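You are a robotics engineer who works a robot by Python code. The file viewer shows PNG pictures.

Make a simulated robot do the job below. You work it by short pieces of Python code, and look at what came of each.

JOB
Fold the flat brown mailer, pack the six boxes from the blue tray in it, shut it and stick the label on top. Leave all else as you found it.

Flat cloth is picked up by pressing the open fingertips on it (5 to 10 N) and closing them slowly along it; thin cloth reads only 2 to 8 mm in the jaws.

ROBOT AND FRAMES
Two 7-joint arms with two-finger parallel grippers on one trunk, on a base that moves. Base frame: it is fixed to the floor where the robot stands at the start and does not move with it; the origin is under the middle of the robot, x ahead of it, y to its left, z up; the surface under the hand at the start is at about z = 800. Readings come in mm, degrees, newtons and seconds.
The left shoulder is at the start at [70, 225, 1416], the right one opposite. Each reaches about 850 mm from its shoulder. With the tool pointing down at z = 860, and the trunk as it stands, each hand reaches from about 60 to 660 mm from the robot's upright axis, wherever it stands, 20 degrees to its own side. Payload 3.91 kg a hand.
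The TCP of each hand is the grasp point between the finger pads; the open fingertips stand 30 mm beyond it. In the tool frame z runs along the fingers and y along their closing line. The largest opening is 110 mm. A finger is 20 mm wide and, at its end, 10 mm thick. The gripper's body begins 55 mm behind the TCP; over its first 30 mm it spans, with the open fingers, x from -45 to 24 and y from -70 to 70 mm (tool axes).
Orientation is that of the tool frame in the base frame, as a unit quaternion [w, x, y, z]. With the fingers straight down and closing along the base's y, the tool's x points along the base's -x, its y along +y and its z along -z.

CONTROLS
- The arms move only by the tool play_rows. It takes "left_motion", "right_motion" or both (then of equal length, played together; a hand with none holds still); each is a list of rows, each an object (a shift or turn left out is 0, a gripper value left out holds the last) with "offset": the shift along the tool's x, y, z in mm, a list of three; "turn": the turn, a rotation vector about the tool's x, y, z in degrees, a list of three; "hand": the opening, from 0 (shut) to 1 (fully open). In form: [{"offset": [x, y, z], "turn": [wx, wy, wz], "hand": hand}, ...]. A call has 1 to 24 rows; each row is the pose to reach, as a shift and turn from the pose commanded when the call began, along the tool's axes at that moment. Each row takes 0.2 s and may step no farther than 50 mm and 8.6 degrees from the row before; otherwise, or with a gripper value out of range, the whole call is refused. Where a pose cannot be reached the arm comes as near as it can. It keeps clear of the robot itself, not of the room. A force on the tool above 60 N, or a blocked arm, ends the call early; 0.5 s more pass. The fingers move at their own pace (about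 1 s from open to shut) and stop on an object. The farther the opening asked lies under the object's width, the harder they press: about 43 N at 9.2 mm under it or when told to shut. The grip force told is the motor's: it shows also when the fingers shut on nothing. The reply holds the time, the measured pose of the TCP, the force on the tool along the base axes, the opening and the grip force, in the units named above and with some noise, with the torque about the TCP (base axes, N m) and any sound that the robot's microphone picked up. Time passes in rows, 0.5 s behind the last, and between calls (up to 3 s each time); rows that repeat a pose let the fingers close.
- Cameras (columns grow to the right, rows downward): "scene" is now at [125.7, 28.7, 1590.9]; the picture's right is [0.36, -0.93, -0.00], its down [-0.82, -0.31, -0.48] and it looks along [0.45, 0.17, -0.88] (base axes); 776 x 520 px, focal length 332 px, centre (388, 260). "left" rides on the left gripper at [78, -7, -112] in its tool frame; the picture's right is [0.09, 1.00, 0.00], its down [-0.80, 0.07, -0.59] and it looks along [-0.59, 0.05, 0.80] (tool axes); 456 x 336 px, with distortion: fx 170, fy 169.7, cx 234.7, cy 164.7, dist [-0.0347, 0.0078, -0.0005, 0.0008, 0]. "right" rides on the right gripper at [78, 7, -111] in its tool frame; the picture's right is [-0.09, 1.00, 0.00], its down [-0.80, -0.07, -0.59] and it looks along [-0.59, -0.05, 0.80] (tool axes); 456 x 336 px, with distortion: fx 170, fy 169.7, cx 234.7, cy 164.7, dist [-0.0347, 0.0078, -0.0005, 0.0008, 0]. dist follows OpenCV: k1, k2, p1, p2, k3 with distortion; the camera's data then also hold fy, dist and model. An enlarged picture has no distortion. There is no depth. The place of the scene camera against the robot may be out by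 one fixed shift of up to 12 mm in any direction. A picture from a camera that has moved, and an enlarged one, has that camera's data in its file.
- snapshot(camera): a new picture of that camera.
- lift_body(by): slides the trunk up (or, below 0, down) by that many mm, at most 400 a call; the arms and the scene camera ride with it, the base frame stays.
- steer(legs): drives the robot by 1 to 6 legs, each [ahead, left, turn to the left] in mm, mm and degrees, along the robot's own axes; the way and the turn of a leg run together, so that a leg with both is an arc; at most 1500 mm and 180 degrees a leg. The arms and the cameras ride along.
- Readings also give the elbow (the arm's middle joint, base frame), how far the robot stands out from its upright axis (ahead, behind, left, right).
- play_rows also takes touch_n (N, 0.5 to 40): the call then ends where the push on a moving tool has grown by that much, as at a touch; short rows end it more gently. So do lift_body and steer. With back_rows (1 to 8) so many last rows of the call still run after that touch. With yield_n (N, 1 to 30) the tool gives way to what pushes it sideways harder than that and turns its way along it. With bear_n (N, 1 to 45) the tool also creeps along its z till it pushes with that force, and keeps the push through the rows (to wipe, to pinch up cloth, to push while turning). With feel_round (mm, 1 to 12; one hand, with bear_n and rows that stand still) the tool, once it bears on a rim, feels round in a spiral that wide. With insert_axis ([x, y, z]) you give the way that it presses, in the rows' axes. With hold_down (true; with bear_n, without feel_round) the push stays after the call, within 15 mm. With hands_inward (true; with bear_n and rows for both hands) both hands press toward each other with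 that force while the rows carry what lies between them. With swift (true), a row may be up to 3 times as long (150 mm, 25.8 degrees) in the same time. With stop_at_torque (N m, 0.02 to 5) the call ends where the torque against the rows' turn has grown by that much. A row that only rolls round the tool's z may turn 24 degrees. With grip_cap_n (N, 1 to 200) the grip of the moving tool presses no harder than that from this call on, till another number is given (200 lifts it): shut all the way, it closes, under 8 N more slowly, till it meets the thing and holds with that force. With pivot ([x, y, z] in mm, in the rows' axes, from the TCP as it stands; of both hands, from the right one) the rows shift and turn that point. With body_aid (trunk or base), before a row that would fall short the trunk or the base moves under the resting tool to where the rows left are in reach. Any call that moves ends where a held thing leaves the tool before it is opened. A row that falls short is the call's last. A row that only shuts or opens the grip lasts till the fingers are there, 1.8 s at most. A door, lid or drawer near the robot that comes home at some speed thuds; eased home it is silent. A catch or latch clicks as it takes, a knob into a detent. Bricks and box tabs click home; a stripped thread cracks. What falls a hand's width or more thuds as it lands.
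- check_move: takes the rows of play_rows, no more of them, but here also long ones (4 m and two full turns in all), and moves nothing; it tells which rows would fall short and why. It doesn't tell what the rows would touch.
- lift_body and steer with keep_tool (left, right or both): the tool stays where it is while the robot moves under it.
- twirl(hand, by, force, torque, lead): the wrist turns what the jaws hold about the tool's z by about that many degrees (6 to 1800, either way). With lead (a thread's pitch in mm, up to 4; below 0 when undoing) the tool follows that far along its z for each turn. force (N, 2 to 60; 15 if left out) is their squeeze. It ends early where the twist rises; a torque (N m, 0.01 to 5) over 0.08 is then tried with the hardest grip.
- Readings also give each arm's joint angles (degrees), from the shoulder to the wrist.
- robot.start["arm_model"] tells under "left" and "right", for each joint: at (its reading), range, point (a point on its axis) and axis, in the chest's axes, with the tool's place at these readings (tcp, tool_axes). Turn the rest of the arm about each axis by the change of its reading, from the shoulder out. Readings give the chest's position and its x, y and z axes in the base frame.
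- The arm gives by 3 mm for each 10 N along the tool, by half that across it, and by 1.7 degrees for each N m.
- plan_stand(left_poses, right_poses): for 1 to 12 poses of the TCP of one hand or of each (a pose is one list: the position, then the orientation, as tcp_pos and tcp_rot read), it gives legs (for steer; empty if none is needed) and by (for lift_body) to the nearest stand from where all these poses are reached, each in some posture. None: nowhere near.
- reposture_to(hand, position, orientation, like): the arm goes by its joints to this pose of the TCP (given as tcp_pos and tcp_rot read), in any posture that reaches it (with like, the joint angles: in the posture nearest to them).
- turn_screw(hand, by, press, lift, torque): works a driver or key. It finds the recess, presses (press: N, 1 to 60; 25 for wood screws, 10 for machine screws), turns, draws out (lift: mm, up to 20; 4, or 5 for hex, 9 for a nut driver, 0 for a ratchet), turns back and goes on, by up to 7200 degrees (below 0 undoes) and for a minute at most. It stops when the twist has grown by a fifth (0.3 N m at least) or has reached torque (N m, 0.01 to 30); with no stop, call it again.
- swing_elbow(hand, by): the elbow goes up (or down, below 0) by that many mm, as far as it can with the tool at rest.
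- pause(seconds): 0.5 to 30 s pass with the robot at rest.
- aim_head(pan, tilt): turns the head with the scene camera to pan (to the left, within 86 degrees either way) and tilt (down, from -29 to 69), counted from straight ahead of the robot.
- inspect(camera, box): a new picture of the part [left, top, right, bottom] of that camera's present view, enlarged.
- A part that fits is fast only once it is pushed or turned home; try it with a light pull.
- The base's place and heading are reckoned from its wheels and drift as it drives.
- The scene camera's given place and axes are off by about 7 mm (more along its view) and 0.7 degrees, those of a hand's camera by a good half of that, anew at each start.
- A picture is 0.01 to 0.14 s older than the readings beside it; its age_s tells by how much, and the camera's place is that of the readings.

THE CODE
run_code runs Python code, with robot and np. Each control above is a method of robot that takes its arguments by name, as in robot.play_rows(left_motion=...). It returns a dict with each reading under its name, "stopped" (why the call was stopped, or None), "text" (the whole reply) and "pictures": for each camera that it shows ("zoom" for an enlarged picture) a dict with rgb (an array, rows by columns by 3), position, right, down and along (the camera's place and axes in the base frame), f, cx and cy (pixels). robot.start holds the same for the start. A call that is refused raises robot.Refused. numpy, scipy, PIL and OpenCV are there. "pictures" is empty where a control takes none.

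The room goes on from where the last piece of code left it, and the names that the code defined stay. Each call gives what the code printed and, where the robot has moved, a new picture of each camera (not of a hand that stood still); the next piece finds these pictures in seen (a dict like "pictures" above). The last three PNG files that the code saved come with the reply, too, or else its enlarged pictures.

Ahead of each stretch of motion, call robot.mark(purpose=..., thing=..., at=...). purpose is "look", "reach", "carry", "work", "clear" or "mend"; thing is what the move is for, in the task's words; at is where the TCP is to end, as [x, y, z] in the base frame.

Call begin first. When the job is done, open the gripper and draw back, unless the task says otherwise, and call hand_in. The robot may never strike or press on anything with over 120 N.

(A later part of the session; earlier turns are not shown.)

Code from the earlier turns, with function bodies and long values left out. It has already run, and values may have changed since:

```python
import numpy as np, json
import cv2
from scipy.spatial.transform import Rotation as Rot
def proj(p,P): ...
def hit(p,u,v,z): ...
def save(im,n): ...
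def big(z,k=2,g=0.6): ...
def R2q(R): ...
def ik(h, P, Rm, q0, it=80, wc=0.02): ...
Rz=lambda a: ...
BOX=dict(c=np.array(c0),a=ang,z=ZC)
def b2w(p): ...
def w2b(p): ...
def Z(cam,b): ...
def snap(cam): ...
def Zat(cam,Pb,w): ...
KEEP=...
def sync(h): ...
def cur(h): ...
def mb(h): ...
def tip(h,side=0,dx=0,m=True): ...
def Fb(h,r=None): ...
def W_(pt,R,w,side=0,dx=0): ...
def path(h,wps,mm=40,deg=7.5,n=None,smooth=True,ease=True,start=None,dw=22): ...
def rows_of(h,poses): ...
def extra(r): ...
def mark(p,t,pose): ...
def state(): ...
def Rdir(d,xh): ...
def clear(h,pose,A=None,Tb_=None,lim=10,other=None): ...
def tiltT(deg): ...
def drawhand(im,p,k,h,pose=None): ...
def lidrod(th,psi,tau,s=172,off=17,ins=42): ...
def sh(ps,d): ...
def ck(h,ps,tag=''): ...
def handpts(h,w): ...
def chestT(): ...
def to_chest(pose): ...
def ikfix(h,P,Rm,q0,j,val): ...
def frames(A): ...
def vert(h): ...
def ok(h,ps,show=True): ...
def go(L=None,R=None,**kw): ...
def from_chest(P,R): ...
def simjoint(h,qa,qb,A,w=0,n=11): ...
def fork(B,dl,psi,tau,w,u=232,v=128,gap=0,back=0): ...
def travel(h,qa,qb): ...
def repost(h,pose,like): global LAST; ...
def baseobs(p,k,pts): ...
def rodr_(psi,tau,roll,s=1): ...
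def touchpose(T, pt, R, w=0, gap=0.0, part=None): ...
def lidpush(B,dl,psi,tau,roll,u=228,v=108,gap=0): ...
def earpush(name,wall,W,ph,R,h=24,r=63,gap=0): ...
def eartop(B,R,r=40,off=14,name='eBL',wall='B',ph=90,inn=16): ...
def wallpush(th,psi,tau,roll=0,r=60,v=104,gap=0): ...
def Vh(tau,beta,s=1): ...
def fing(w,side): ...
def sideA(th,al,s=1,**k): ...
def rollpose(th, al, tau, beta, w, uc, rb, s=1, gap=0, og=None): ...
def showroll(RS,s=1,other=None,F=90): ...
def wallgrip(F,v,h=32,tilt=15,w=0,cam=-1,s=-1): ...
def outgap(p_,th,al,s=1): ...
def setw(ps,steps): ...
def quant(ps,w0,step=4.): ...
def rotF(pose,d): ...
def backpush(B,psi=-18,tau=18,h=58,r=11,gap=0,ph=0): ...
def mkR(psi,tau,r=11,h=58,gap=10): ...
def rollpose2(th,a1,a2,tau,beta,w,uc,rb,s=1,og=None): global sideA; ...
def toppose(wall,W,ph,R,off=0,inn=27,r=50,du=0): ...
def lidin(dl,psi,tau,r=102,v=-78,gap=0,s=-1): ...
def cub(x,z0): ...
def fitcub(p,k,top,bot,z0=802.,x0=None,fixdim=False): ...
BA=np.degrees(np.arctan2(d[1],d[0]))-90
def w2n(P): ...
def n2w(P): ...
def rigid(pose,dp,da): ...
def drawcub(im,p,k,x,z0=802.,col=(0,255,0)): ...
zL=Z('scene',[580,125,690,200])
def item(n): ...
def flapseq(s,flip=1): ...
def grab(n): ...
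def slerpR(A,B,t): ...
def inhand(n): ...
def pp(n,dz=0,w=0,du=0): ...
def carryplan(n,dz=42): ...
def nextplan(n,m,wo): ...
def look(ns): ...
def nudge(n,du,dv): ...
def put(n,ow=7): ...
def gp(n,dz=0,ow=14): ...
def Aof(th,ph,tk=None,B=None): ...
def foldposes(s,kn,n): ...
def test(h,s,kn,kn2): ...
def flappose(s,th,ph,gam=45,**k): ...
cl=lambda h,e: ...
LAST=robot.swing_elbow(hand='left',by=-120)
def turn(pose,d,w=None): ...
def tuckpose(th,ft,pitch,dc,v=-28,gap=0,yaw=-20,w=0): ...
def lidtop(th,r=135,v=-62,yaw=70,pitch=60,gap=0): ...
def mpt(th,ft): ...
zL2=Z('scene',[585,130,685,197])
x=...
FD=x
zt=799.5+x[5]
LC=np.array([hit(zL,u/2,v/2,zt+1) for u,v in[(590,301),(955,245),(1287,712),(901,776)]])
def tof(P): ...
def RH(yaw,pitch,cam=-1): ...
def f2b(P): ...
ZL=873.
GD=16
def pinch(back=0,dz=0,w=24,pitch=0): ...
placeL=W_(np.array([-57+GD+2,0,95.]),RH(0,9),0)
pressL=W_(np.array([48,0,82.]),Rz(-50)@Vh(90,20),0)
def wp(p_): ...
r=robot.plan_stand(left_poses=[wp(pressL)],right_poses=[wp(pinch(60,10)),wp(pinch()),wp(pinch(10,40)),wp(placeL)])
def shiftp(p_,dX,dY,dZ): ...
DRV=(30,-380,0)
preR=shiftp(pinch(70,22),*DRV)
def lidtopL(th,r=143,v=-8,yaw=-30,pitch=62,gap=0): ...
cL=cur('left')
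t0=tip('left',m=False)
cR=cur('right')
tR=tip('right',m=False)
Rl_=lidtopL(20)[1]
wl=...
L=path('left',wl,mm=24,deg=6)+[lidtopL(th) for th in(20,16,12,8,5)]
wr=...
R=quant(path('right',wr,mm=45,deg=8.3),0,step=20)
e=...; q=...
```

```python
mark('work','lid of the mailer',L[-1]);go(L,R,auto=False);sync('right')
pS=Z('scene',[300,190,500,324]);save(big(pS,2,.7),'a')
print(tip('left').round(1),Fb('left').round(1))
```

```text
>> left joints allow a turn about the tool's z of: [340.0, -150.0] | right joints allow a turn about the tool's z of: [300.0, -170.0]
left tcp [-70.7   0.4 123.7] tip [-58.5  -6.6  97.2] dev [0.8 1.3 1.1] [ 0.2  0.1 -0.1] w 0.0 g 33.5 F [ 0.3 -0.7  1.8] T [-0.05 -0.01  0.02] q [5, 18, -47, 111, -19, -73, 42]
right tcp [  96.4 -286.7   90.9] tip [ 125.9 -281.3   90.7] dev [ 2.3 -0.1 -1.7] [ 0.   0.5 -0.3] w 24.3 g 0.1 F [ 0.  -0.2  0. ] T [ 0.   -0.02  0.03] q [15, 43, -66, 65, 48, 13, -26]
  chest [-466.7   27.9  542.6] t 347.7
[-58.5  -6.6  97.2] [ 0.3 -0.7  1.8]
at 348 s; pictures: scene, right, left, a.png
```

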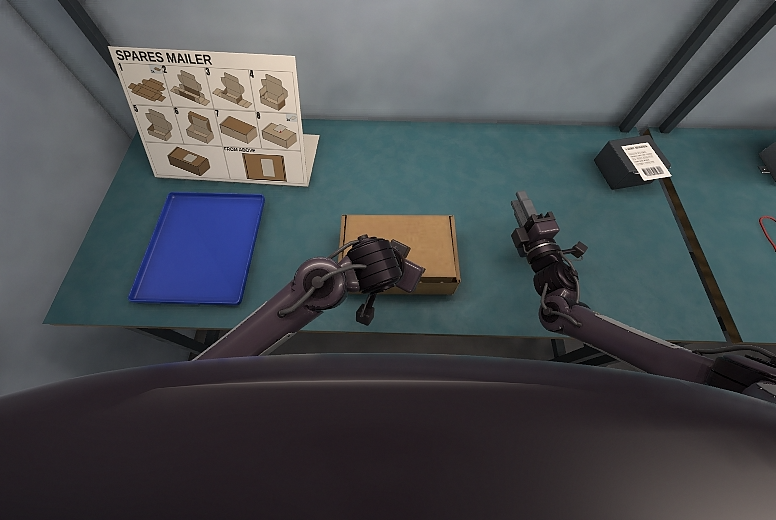

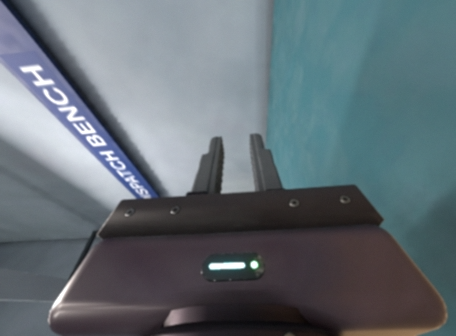

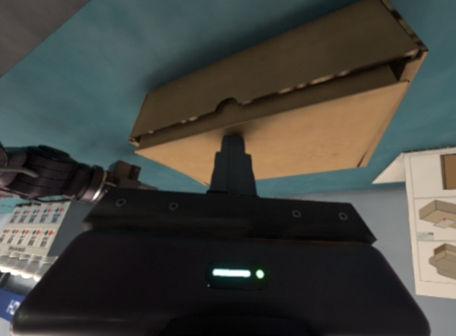

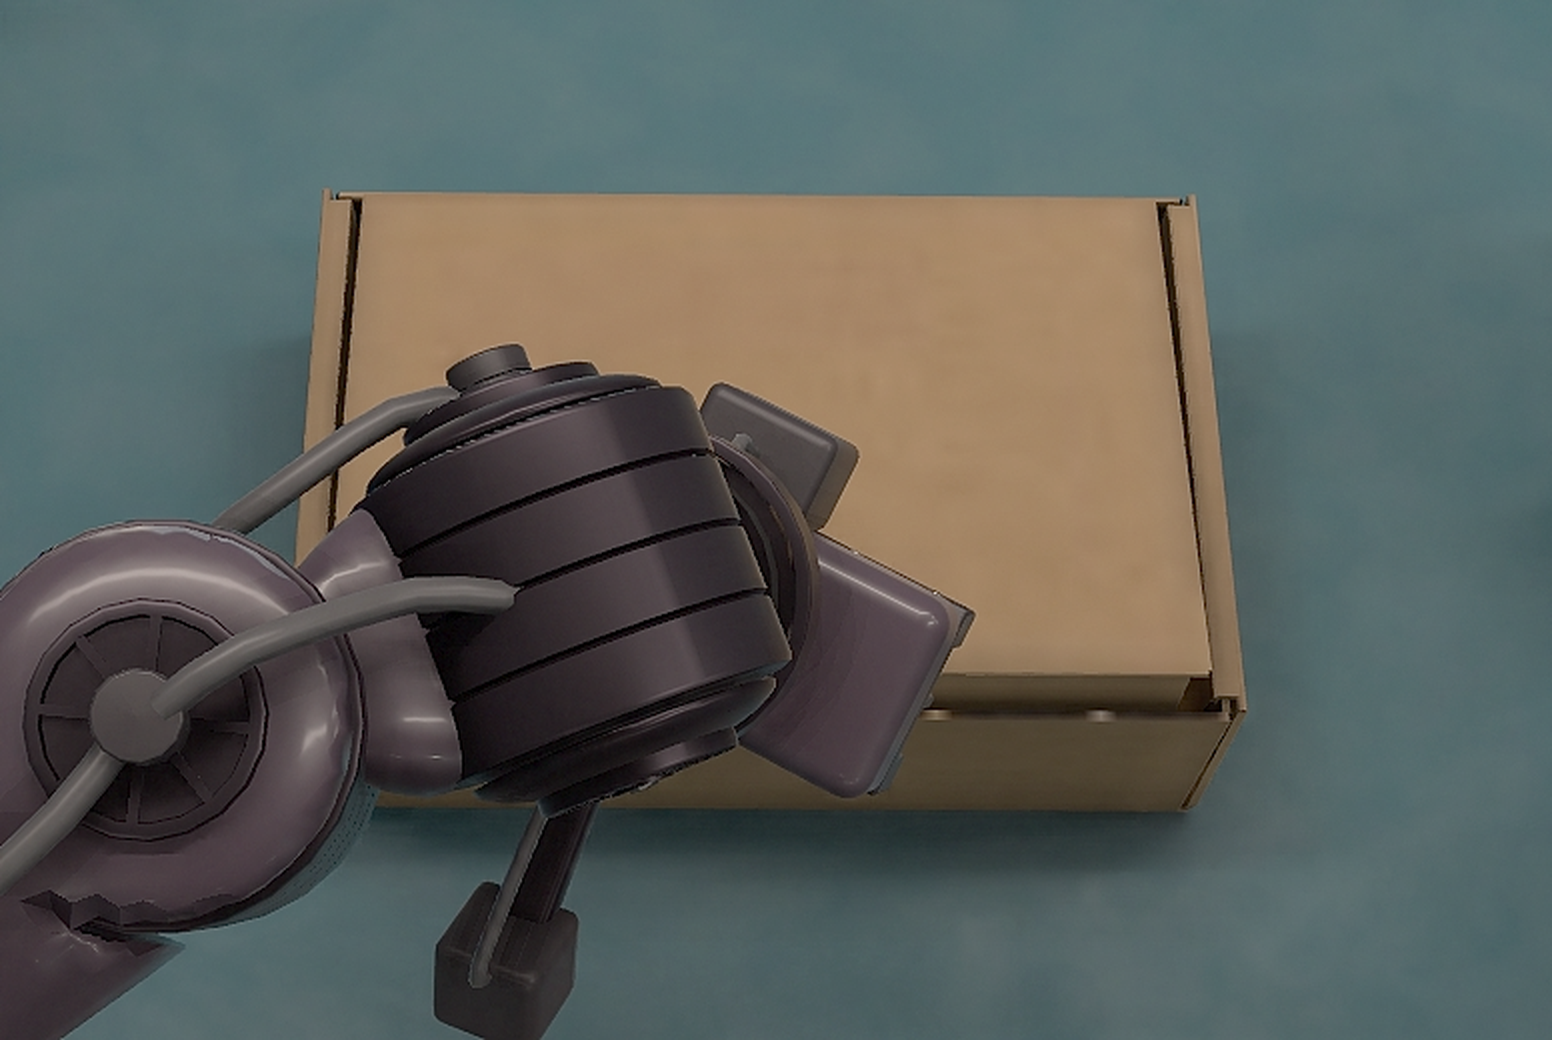

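```python
cL=cur('left');L=[(cL[0]+[0,0,-z],cL[1],0) for z in(5,10,14,17,20,23,26)]
mark('work','lid of the mailer',L[4]);go(L,auto=False,touch_n=8)
print(LAST['text'].split('head pan')[1])
pS=Z('scene',[300,190,500,324]);save(big(pS,2,.7),'a');save(big(snap('left'),2,.7),'b')
```

```text
>> left joints allow a turn about the tool's z of: [340.0, -140.0] | stopped in row 7 (left hand): the force on the tool changed by as much as was asked; the commanded pose now lies on the row's line, as far along as the tool got
STOPPED stopped in row 7 (left hand): the force on the tool changed by as much as was asked; the commanded pose now lies on the row's line, as far along as the tool got
left tcp [-71.3   1.9 105.2] tip [-59.1  -5.   78.7] dev [0. 0. 0.] [0. 0. 0.] w 0.0 g 32.9 F [ 0.1 -1.   3.2] T [0.   0.02 0.01] q [6, 20, -50, 108, -16, -70, 42]
right tcp [  96.5 -286.7   91. ] tip [ 126.  -281.3   90.8] dev [0.1 0.  0.1] [0. 0. 0.] w 24.3 g 0.0 F [ 0.7 -0.2 -0.1] T [ 0.01  0.   -0.03] q [15, 43, -66, 65, 48, 13, -26]
  chest [-466.9   28.   542.5] t 349.6
, tilt: [-0.1, 64.0]
stopped in row 7 (left hand): the force on the tool changed by as much as was asked; the commanded pose now lies on the row's line, as far along as the tool got
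at 350 s; pictures: scene, left, a.png, b.png
```

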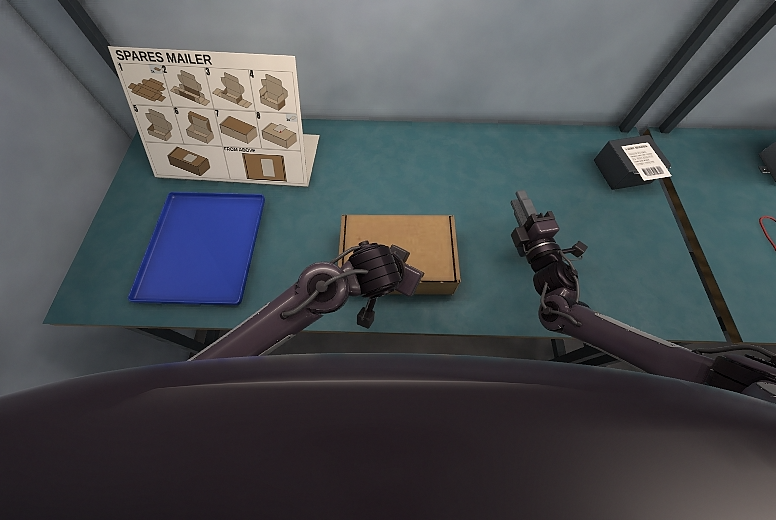

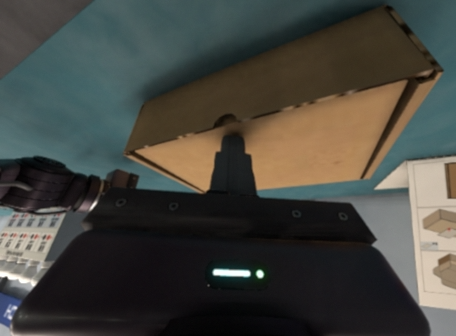

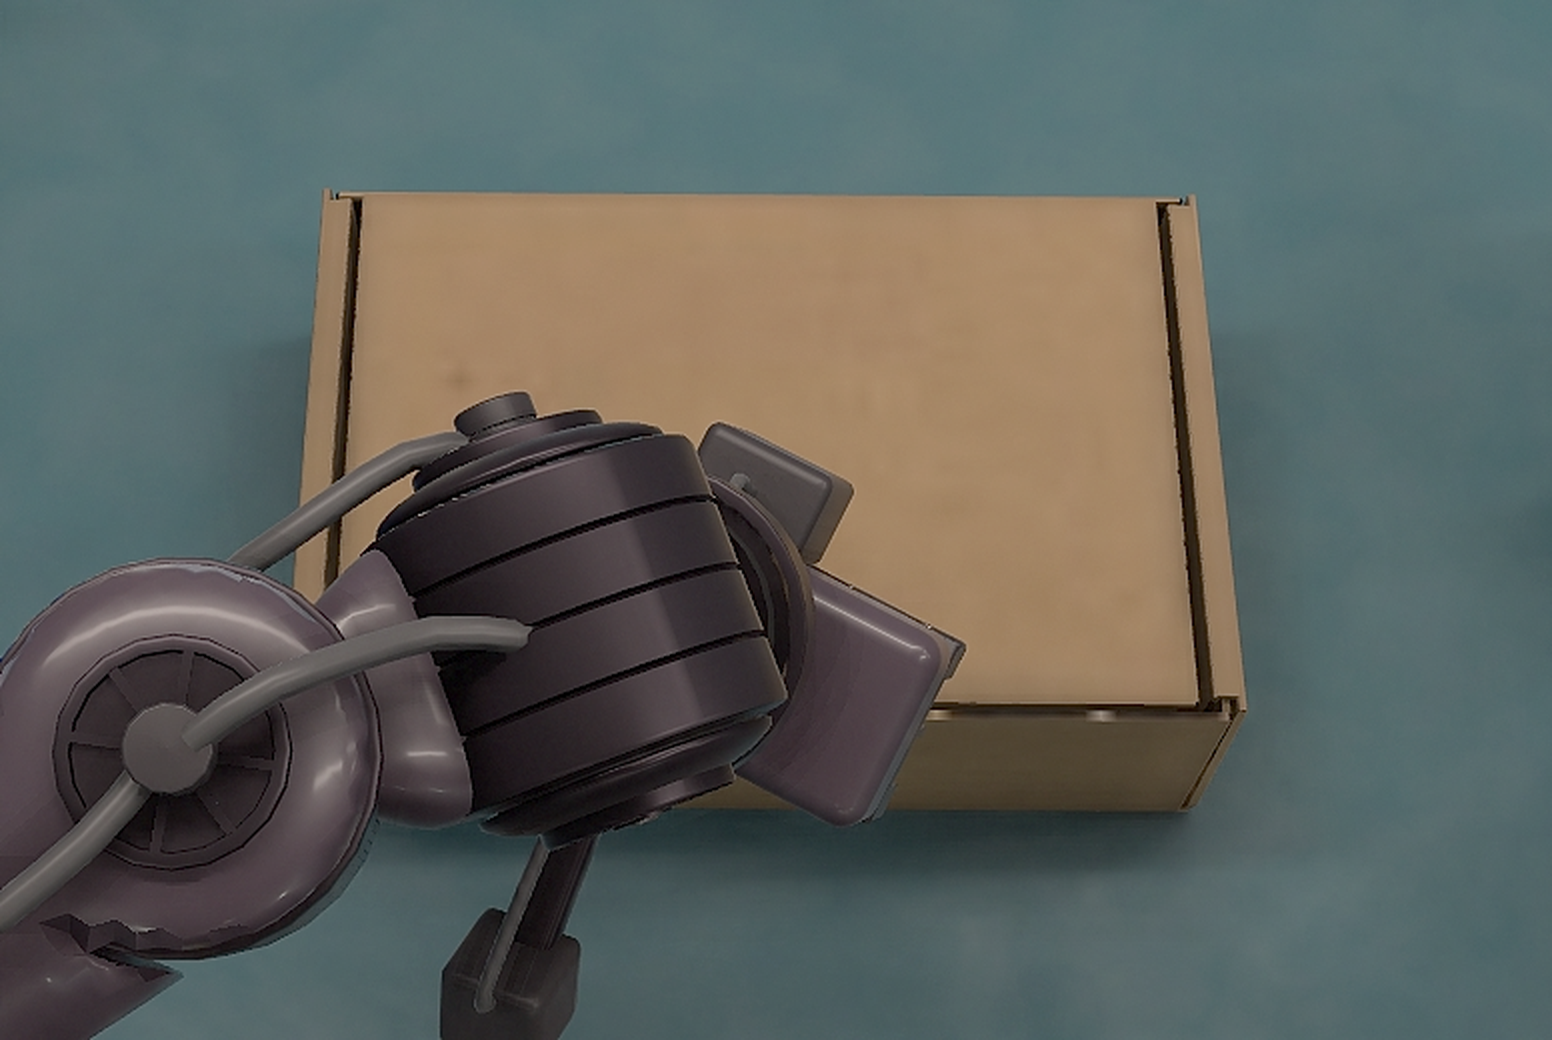

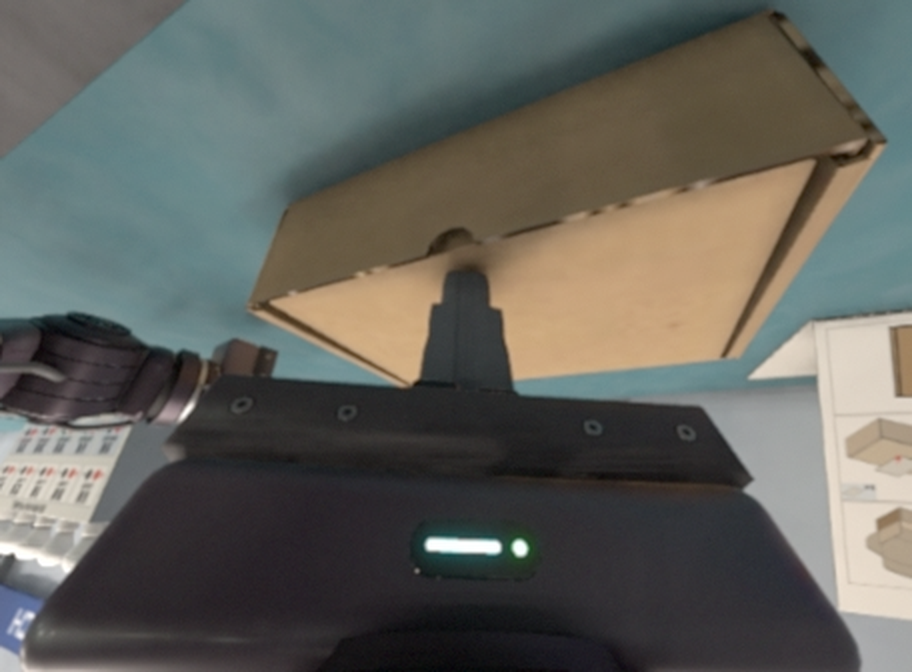

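```python
cL=cur('left');t0=tip('left');RP=Rz(-55)@Vh(90,22)
parkL=W_(np.array([35,135,140.]),RP,0)
L=path('left',[W_(t0+[-2,6,28],cL[1],0),parkL],mm=42,deg=8)
mark('clear','lid of the mailer',parkL);go(L)
pS=Z('scene',[300,190,500,324]);save(big(pS,2,.7),'a');ql=snap('left');save(big(ql,3,.7),'b')
```

```text
>> left joints allow a turn about the tool's z of: [260.0, -100.0]
left tcp [ 30.6 142.3 167.8] tip [ 37.  133.1 140. ] dev [ 2.  -1.9 -0. ] [-0. -0.  0.] w 0.0 g 33.5 F [-0.6  0.8 -0.4] T [0. 0. 0.] q [51, 44, -63, 100, -68, -23, 75]
right tcp [  96.5 -286.4   90.8] tip [ 126.  -281.    90.6] dev [ 0.1  0.3 -0.1] [0. 0. 0.] w 24.3 g 0.1 F [ 0.2  0.1 -0.1] T [ 0.01  0.02 -0.03] q [15, 43, -66, 65, 49, 13, -26]
  chest [-465.5   28.   543.4] t 353.3
at 353 s; pictures: scene, left, a.png, b.png
```

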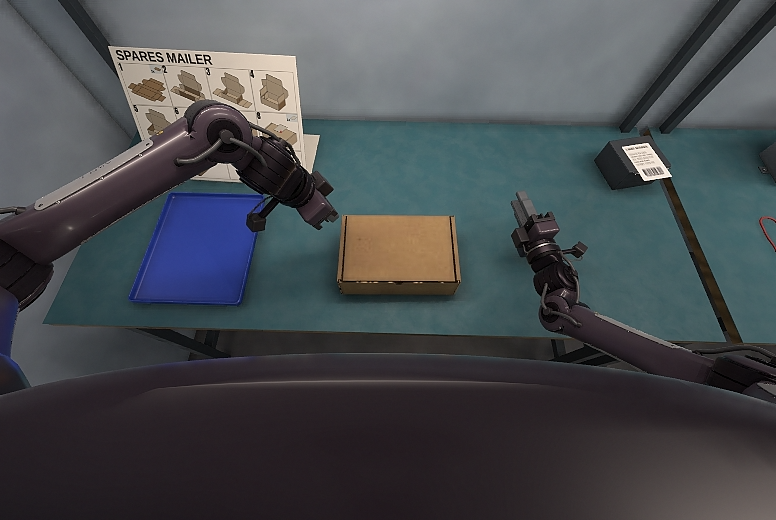

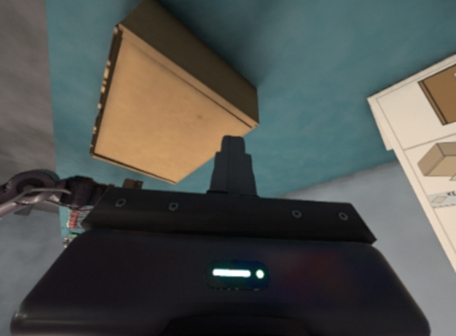

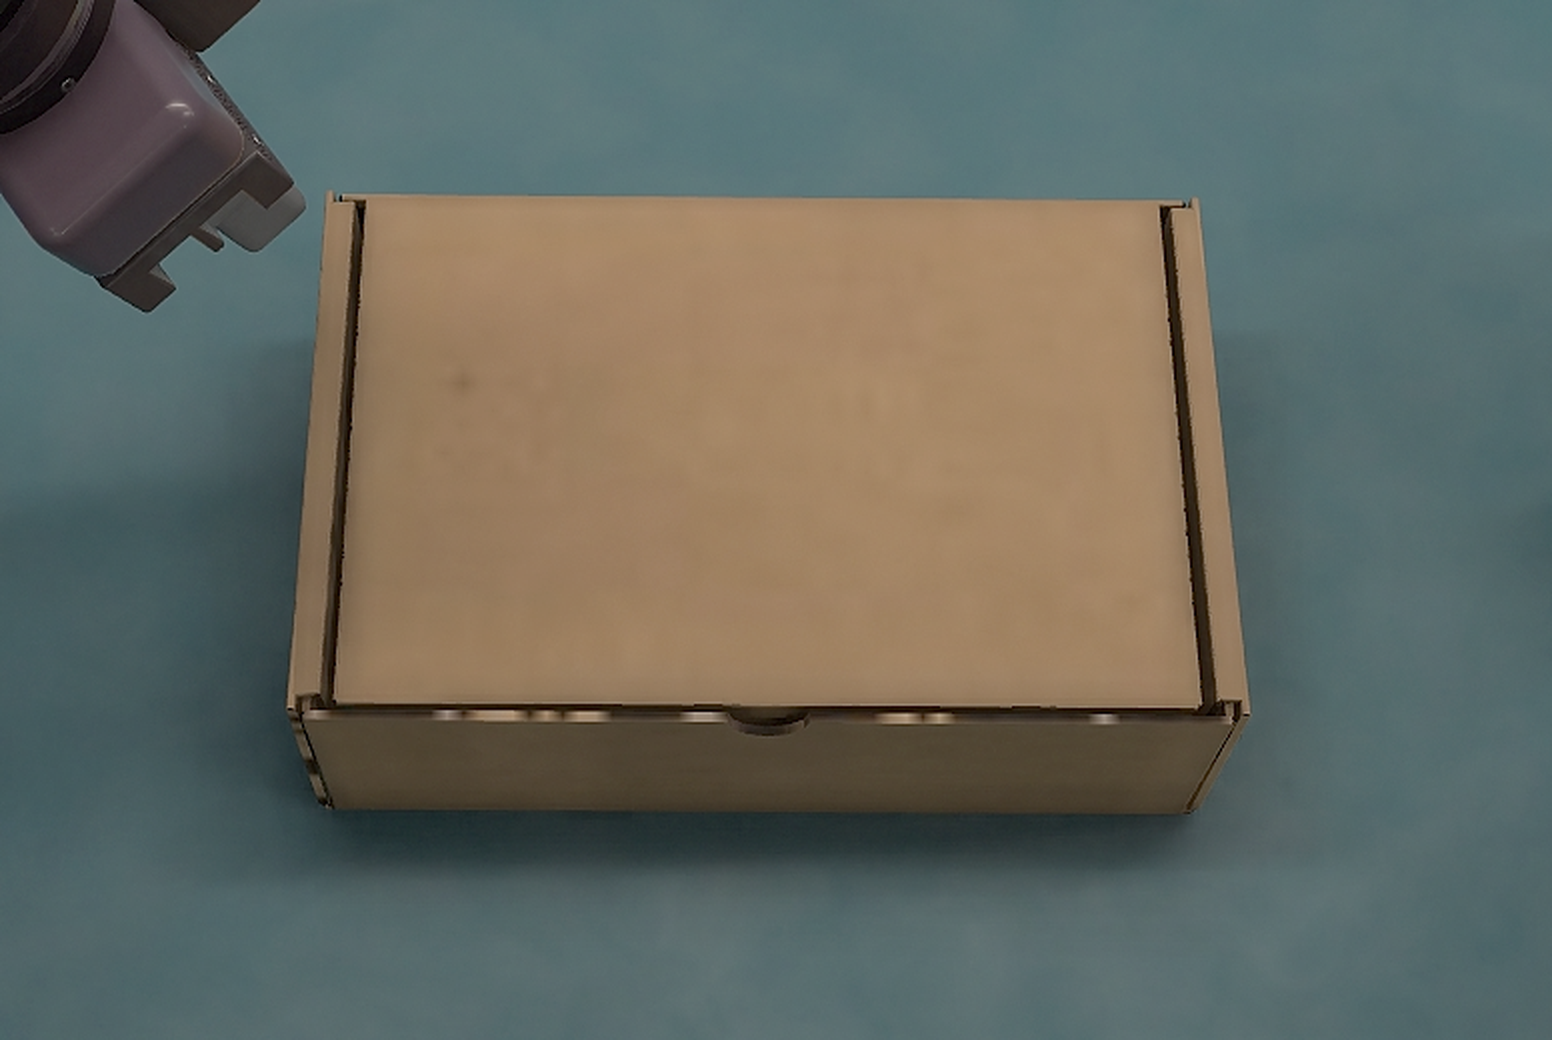

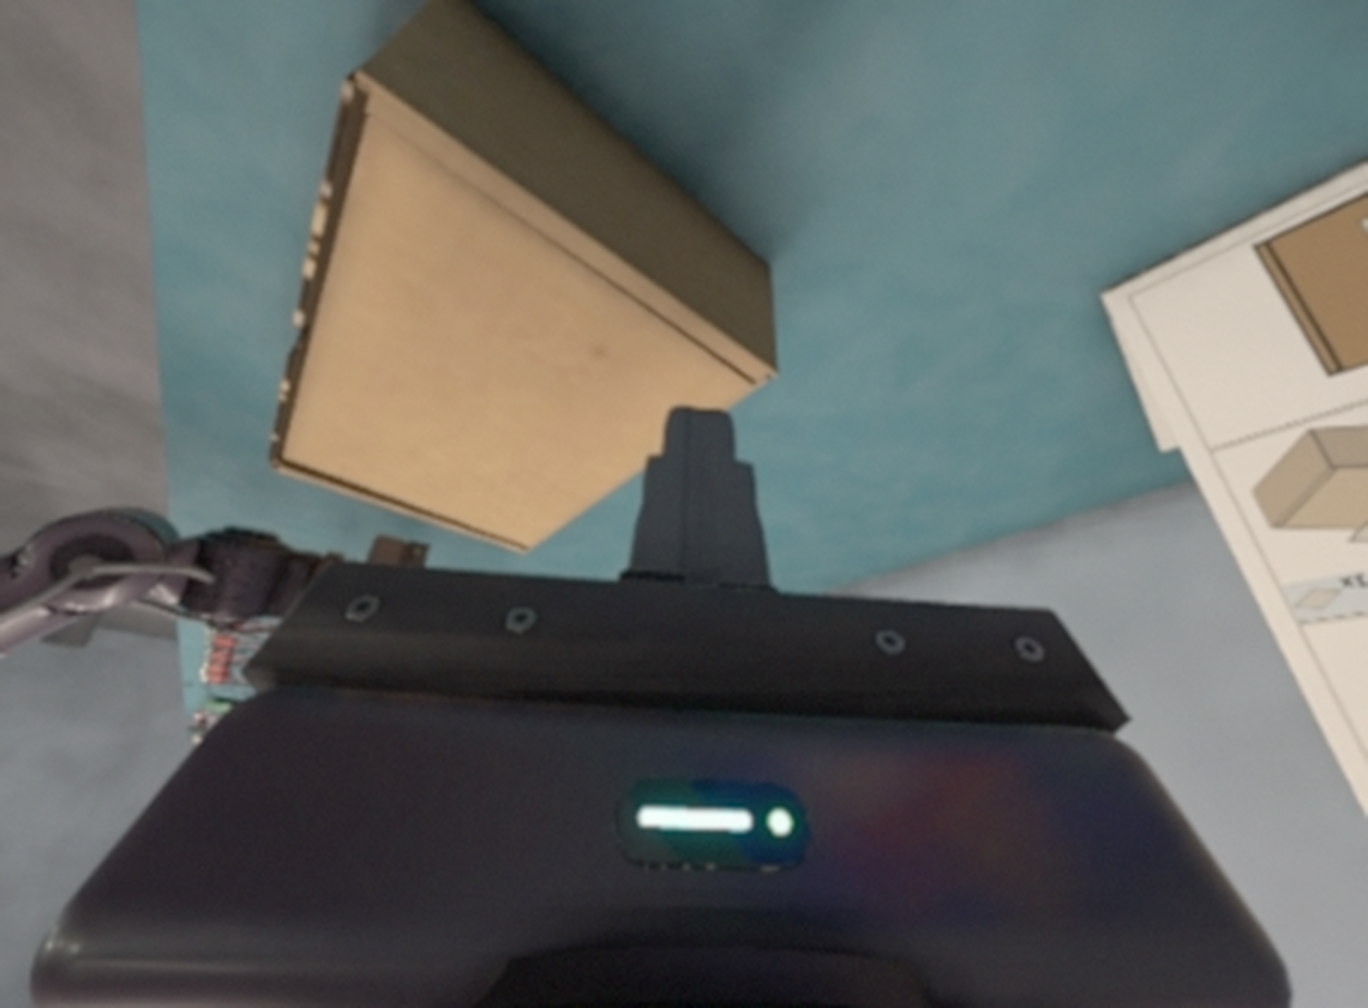

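```python
def drive(dX,dY):
    global LAST
    leg=Rz(-(LAST['robot x, y, heading'][2]-BA))@np.array([dX,dY,0.])
    LAST=robot.steer(legs=[[float(leg[0]),float(leg[1]),0]]);extra(LAST);sync('left');sync('right');print(LAST['stopped'],w2n([*LAST['robot x, y, heading'][:2],0]).round(0),LAST['robot x, y, heading'][2]-BA)
KEEP['closed']=pS
mark('reach','label',pinch());drive(30,-380);state()
zL3=Zat('scene',f2b([-30,0,860]),110);qr=snap('right')
def drawlab(im,p,k,Pw,col=(0,255,0)):cv2.polylines(im,[np.round(proj(p,Pw)*k*8).astype(np.int32)],True,col,1,cv2.LINE_AA,3)
for p_,k,nm in((zL3,2,'a'),(qr,3,'b')):
    im=np.ascontiguousarray(big(p_,k,.8));drawcub(im,p_,k,FD,799.5);drawlab(im,p_,k,LC,(255,0,0));save(im,nm)
```

```text
None [-269. -129.    0.] 2.127288089659592
left tcp [  45.6 -228.4  168.2] tip [  52.1 -237.6  140.4] dev [0. 0. 0.] [0. 0. 0.] w 0.0 g 33.6 F [-0.4  0.3 -0.6] T [-0.   -0.02  0.  ] q [51, 44, -63, 100, -68, -23, 75]
right tcp [ 116.3 -657.4   90.3] tip [ 145.7 -651.6   90.1] dev [0. 0. 0.] [0. 0. 0.] w 24.3 g 0.0 F [-0.3  0.7 -0.2] T [ 0.   -0.02 -0.03] q [15, 43, -66, 65, 49, 13, -26]
  chest [-448.1 -347.5  543.9] t 356.4
at 356 s; pictures: scene, right, left, a.png, b.png
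```

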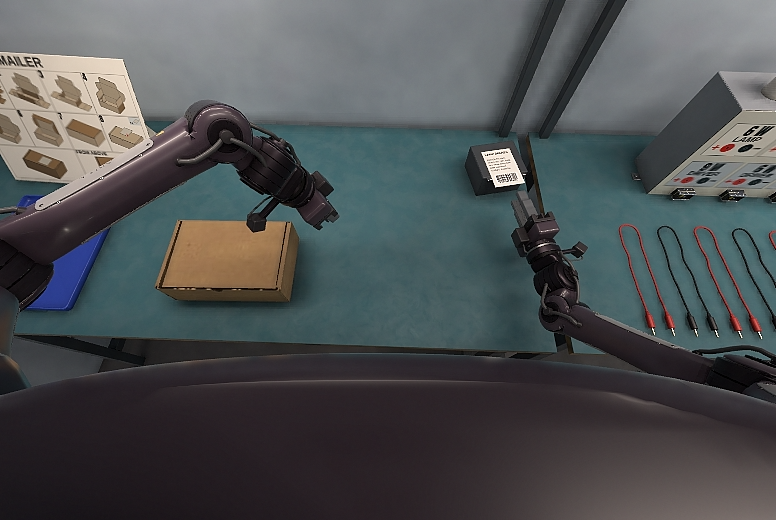

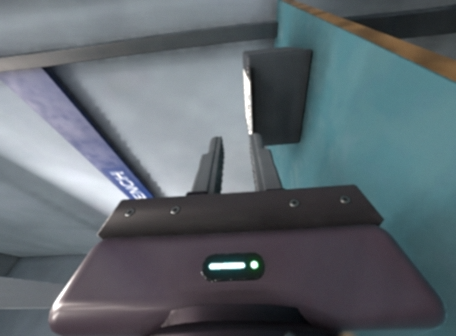

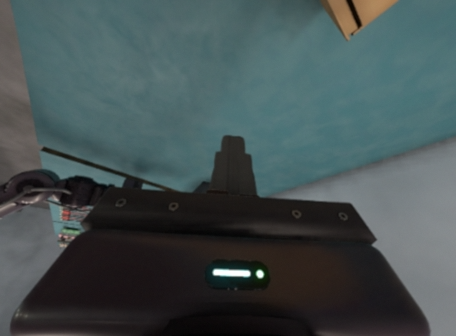

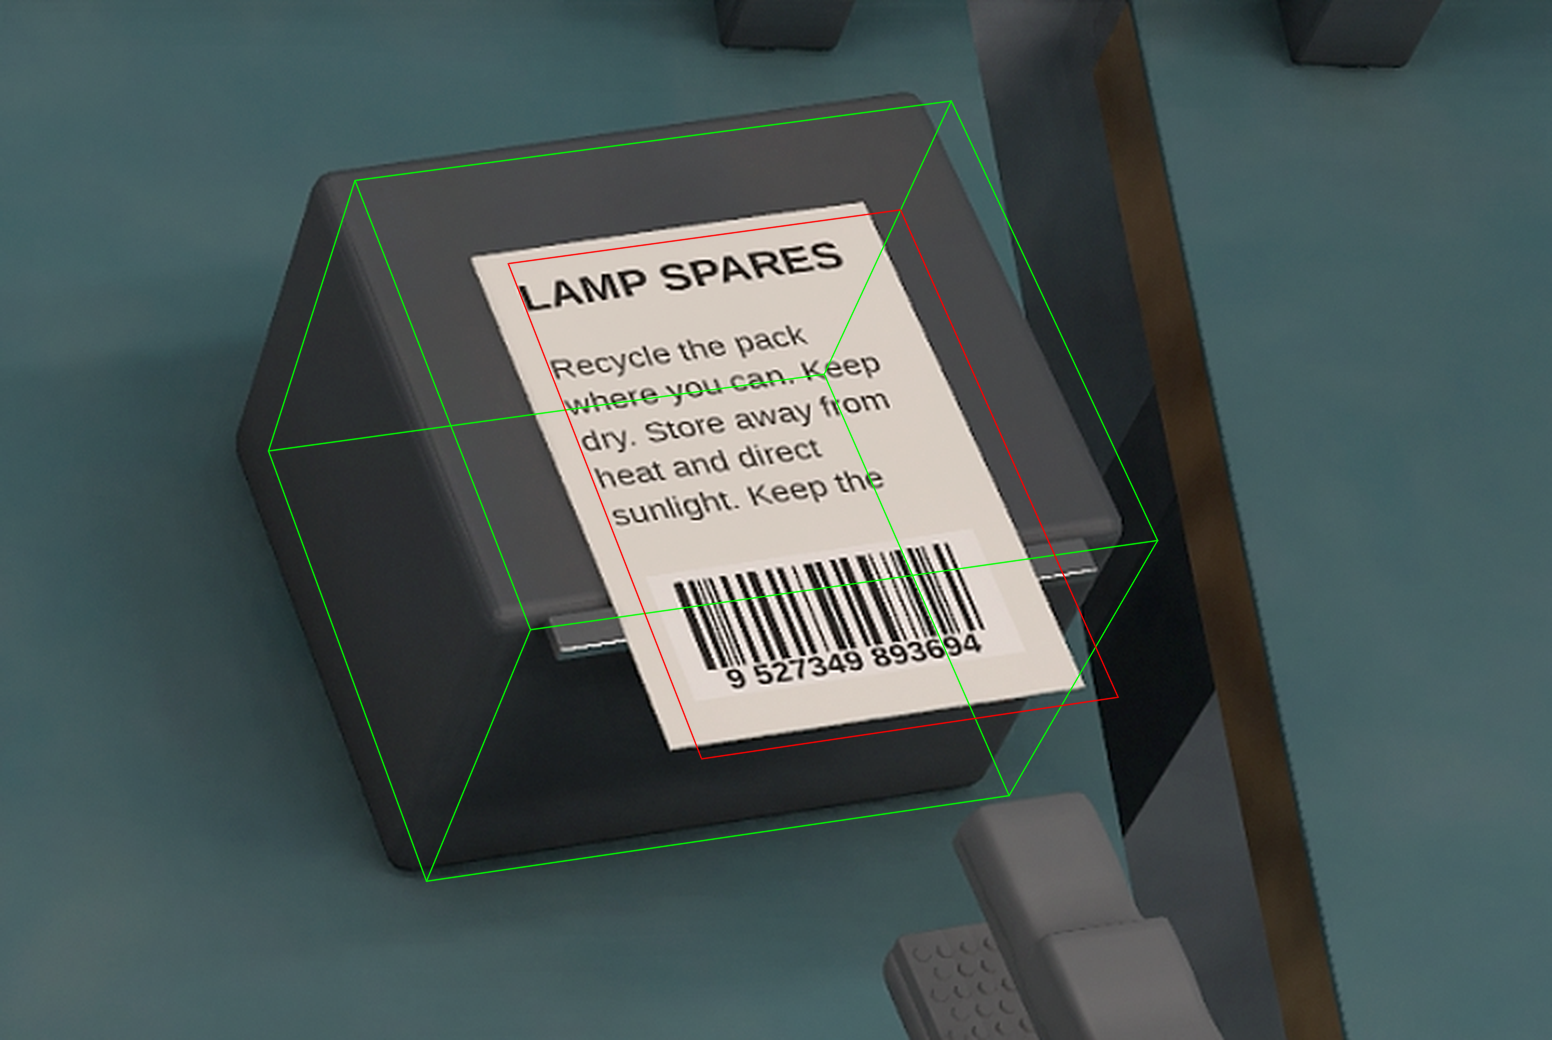

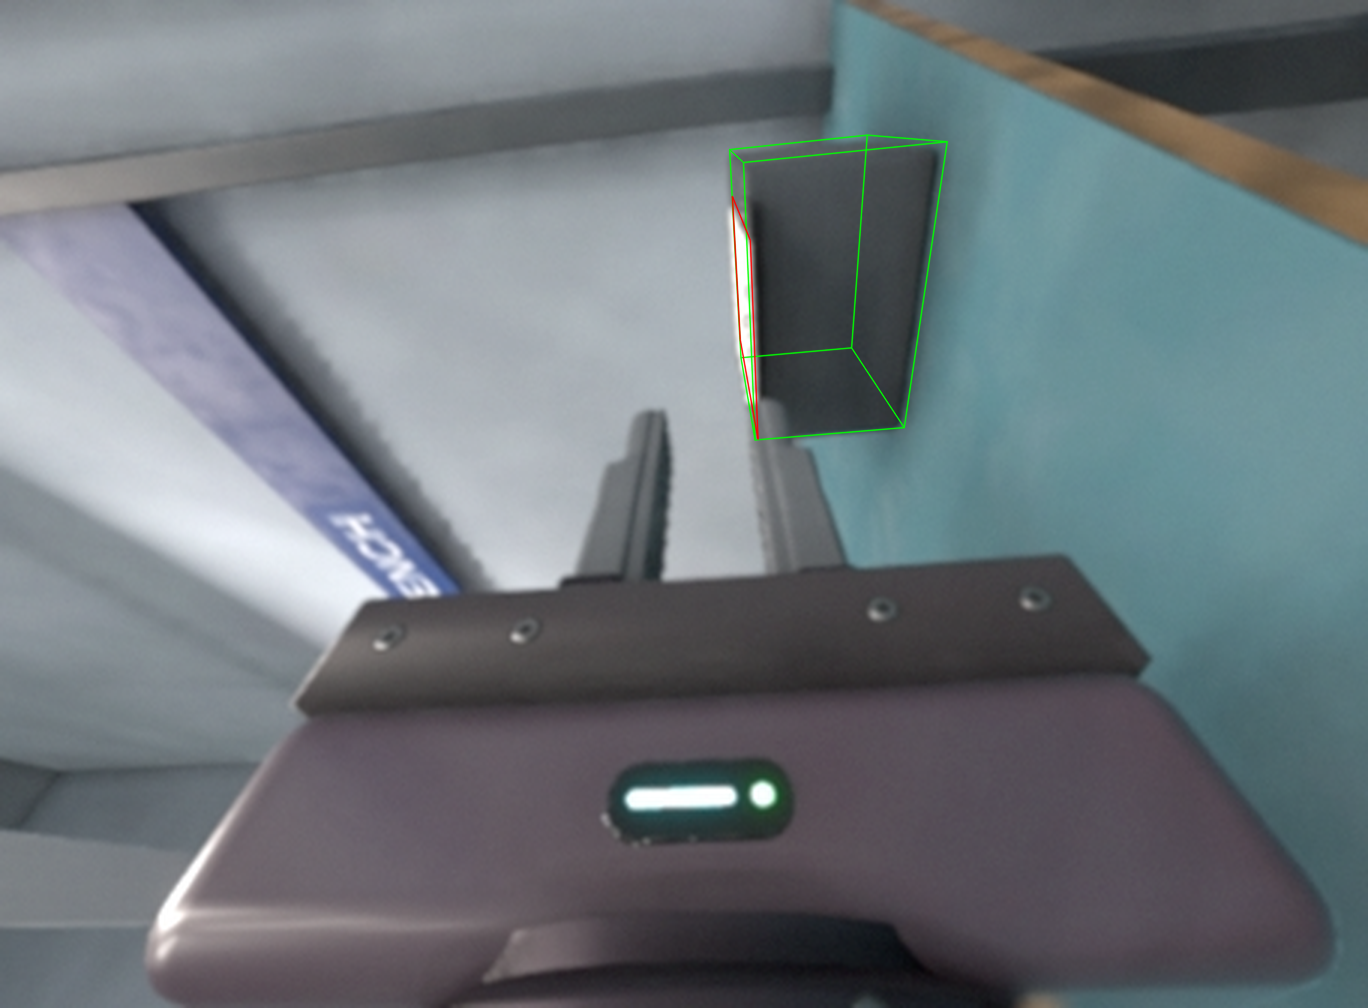

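```python
LC=np.array([hit(zL3,u/2,v/2,873.4) for u,v in[(471,257),(864,202),(1085,685),(670,750)]])
ax=(LC[0]+LC[1]-LC[2]-LC[3]);la=np.degrees(np.arctan2(ax[1],ax[0]));near=(LC[2]+LC[3])/2
print(np.linalg.norm(ax)/2,np.linalg.norm(LC[0]-LC[1]),np.linalg.norm(LC[2]-LC[3]),la-BA)
FD=FD.copy();FD[2]=la;FD[:2]=near[:2]+Rz(la)[:2,:2]@[86.7,0]
print('plate',tof([hit(zL3,u/2,v/2,871.5) for u,v in[(560,652),(1097,569)]]).round(1))
qz=Z('right',[190,30,330,160]);im=np.ascontiguousarray(big(qz,3,.8));save(im.copy(),'a');drawlab(im,qz,3,LC,(255,0,0));save(im,'b')
print(ok('right',path('right',[pinch(35,3),pinch()])),(pinch()[0]-cur('right')[0]).round(1))
```

```text
114.72494670190406 76.28069590524255 76.48230951133223 12.840091666667433
plate [[-61.7  49.5 871.5]
 [-60.6 -51.  871.5]]
True [ 65.    8.1 -19.7]
at 356 s; pictures: scene, a.png, b.png
```

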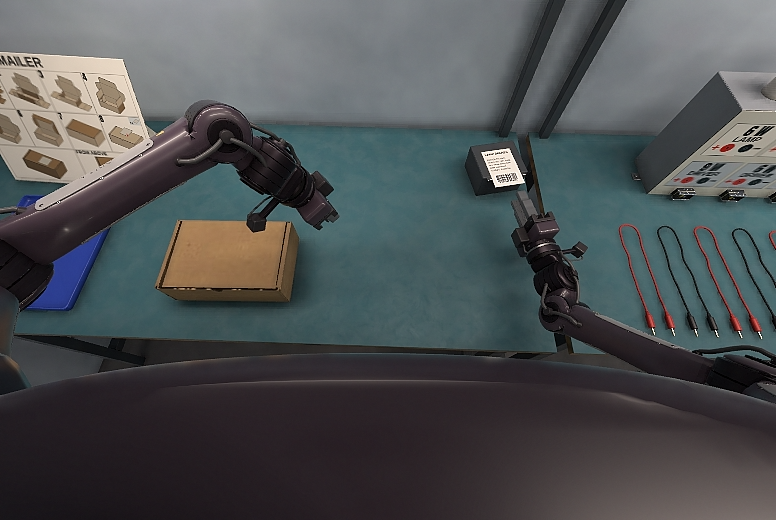

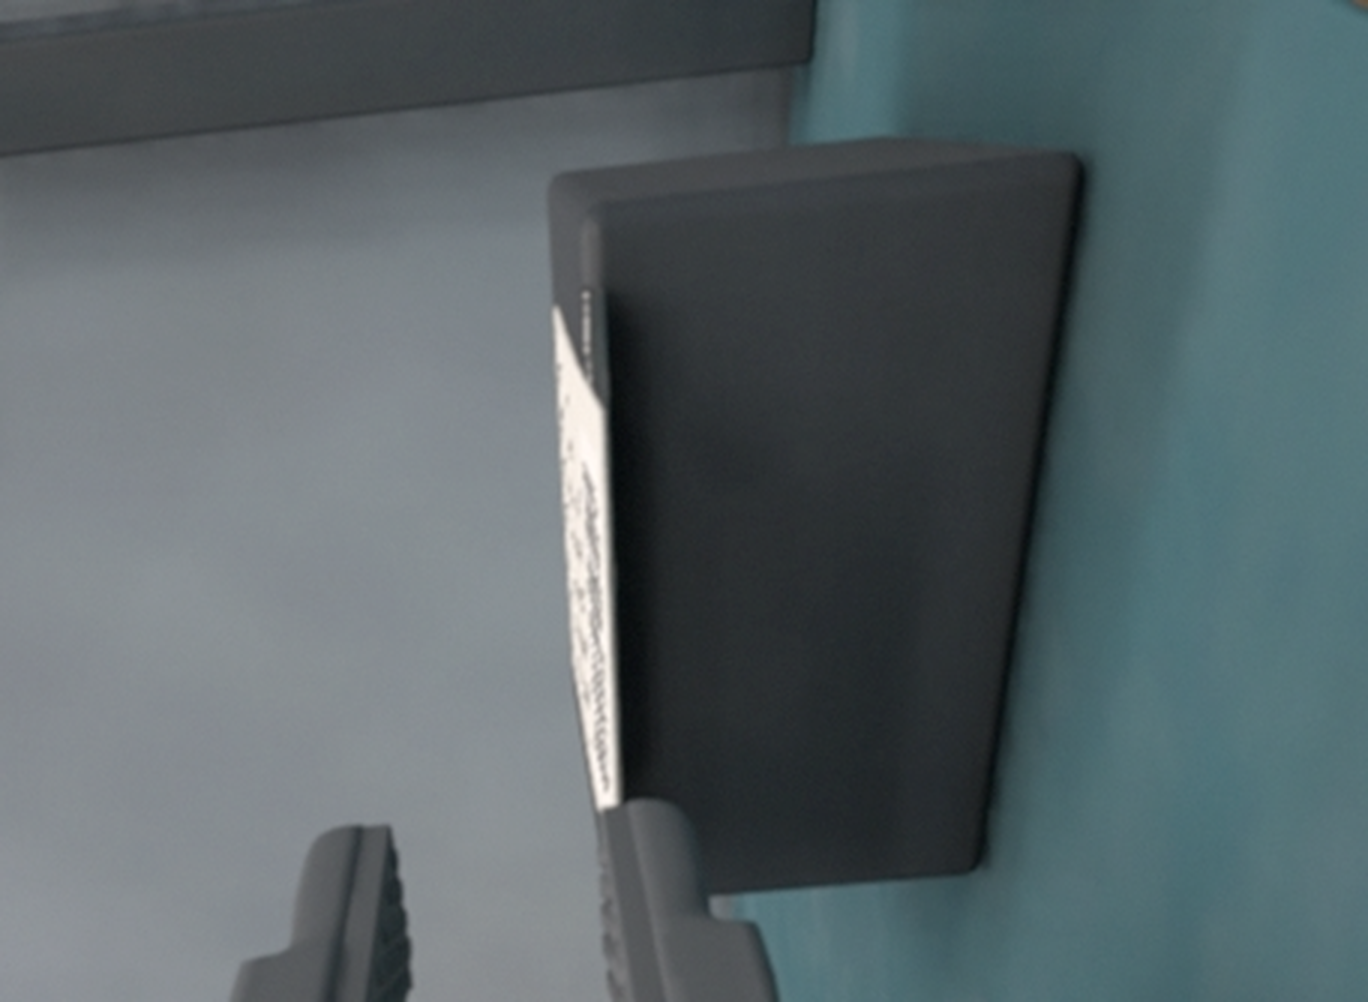

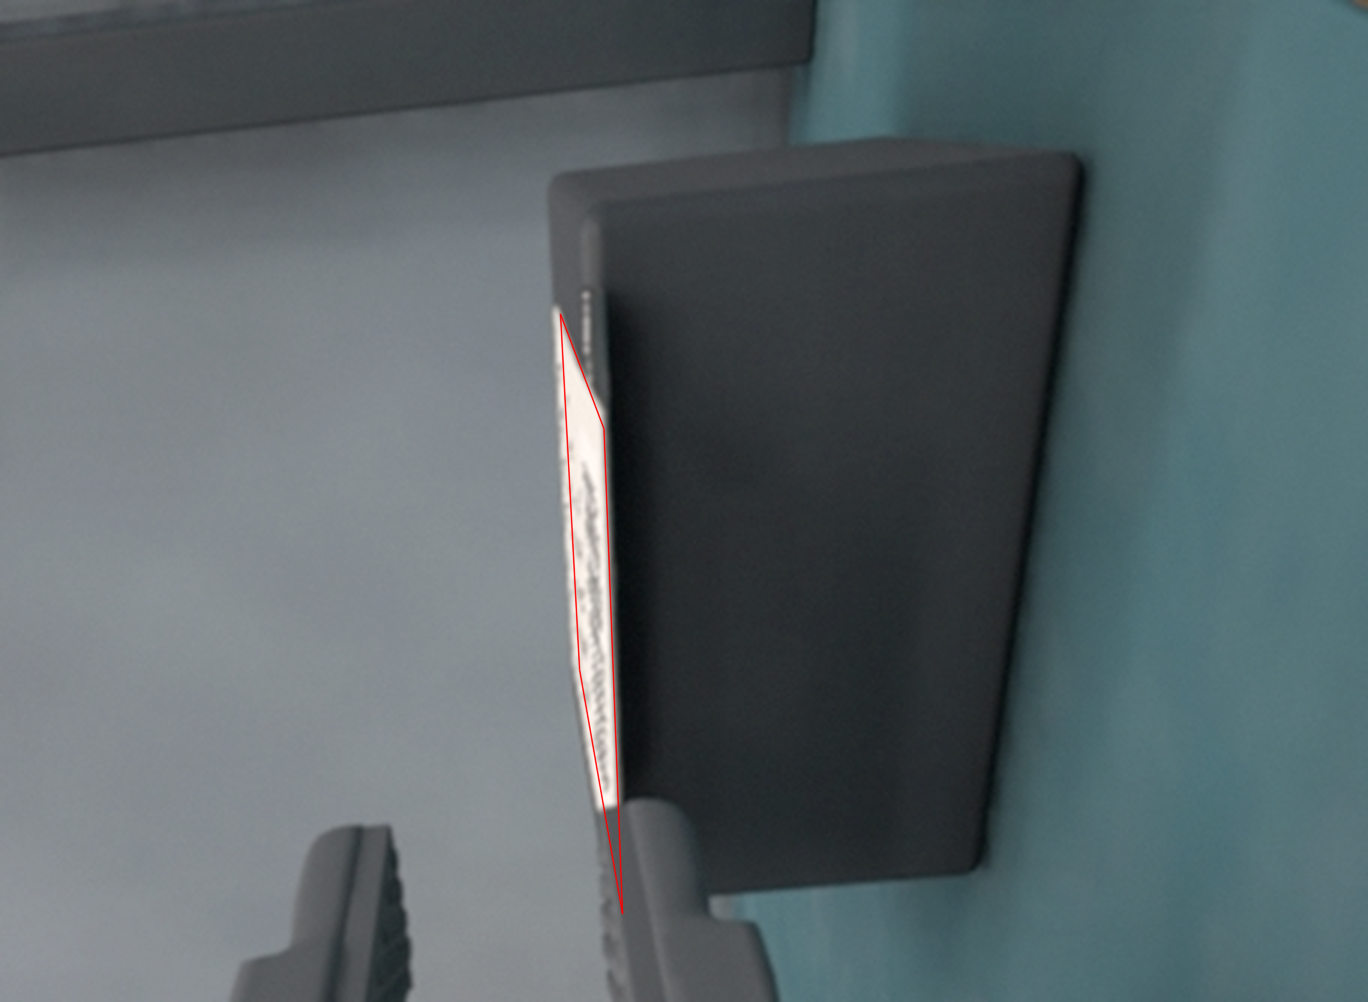

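```python
ZL=873.3
R=path('right',[pinch(30,2),pinch()],mm=22)
mark('reach','label',pinch());go(R=R)
print(tof(b2w(tip('right'))).round(1))
qz=Z('right',[170,70,310,200]);im=np.ascontiguousarray(big(qz,3,.8));drawlab(im,qz,3,LC,(255,0,0));save(im,'b')
zL4=Zat('scene',f2b([-50,0,860]),80);im=np.ascontiguousarray(big(zL4,2,.8));drawlab(im,zL4,2,LC,(255,0,0));save(im,'a')
```

```text
>> right joints allow a turn about the tool's z of: [360.0, -200.0]
left tcp [  44.1 -228.5  168.5] tip [  50.6 -237.7  140.7] dev [-1.5 -0.1  0.3] [-0.   0.   0.2] w 0.0 g 33.5 F [-0.1  0.6  1.1] T [-0.    0.02  0.01] q [51, 44, -63, 100, -68, -23, 75]
right tcp [ 180.7 -649.5   70. ] tip [ 210.2 -644.    69.8] dev [-0.5 -0.2 -0.9] [-0.1  0.3 -0.1] w 24.3 g 0.0 F [ 0.   0.3 -0.3] T [0.   0.   0.03] q [24, 30, -63, 44, 43, 21, -25]
  chest [-448.7 -346.6  543.9] t 358.5
[-7.130e+01 -2.000e-01  8.722e+02]
at 359 s; pictures: scene, right, b.png, a.png
```

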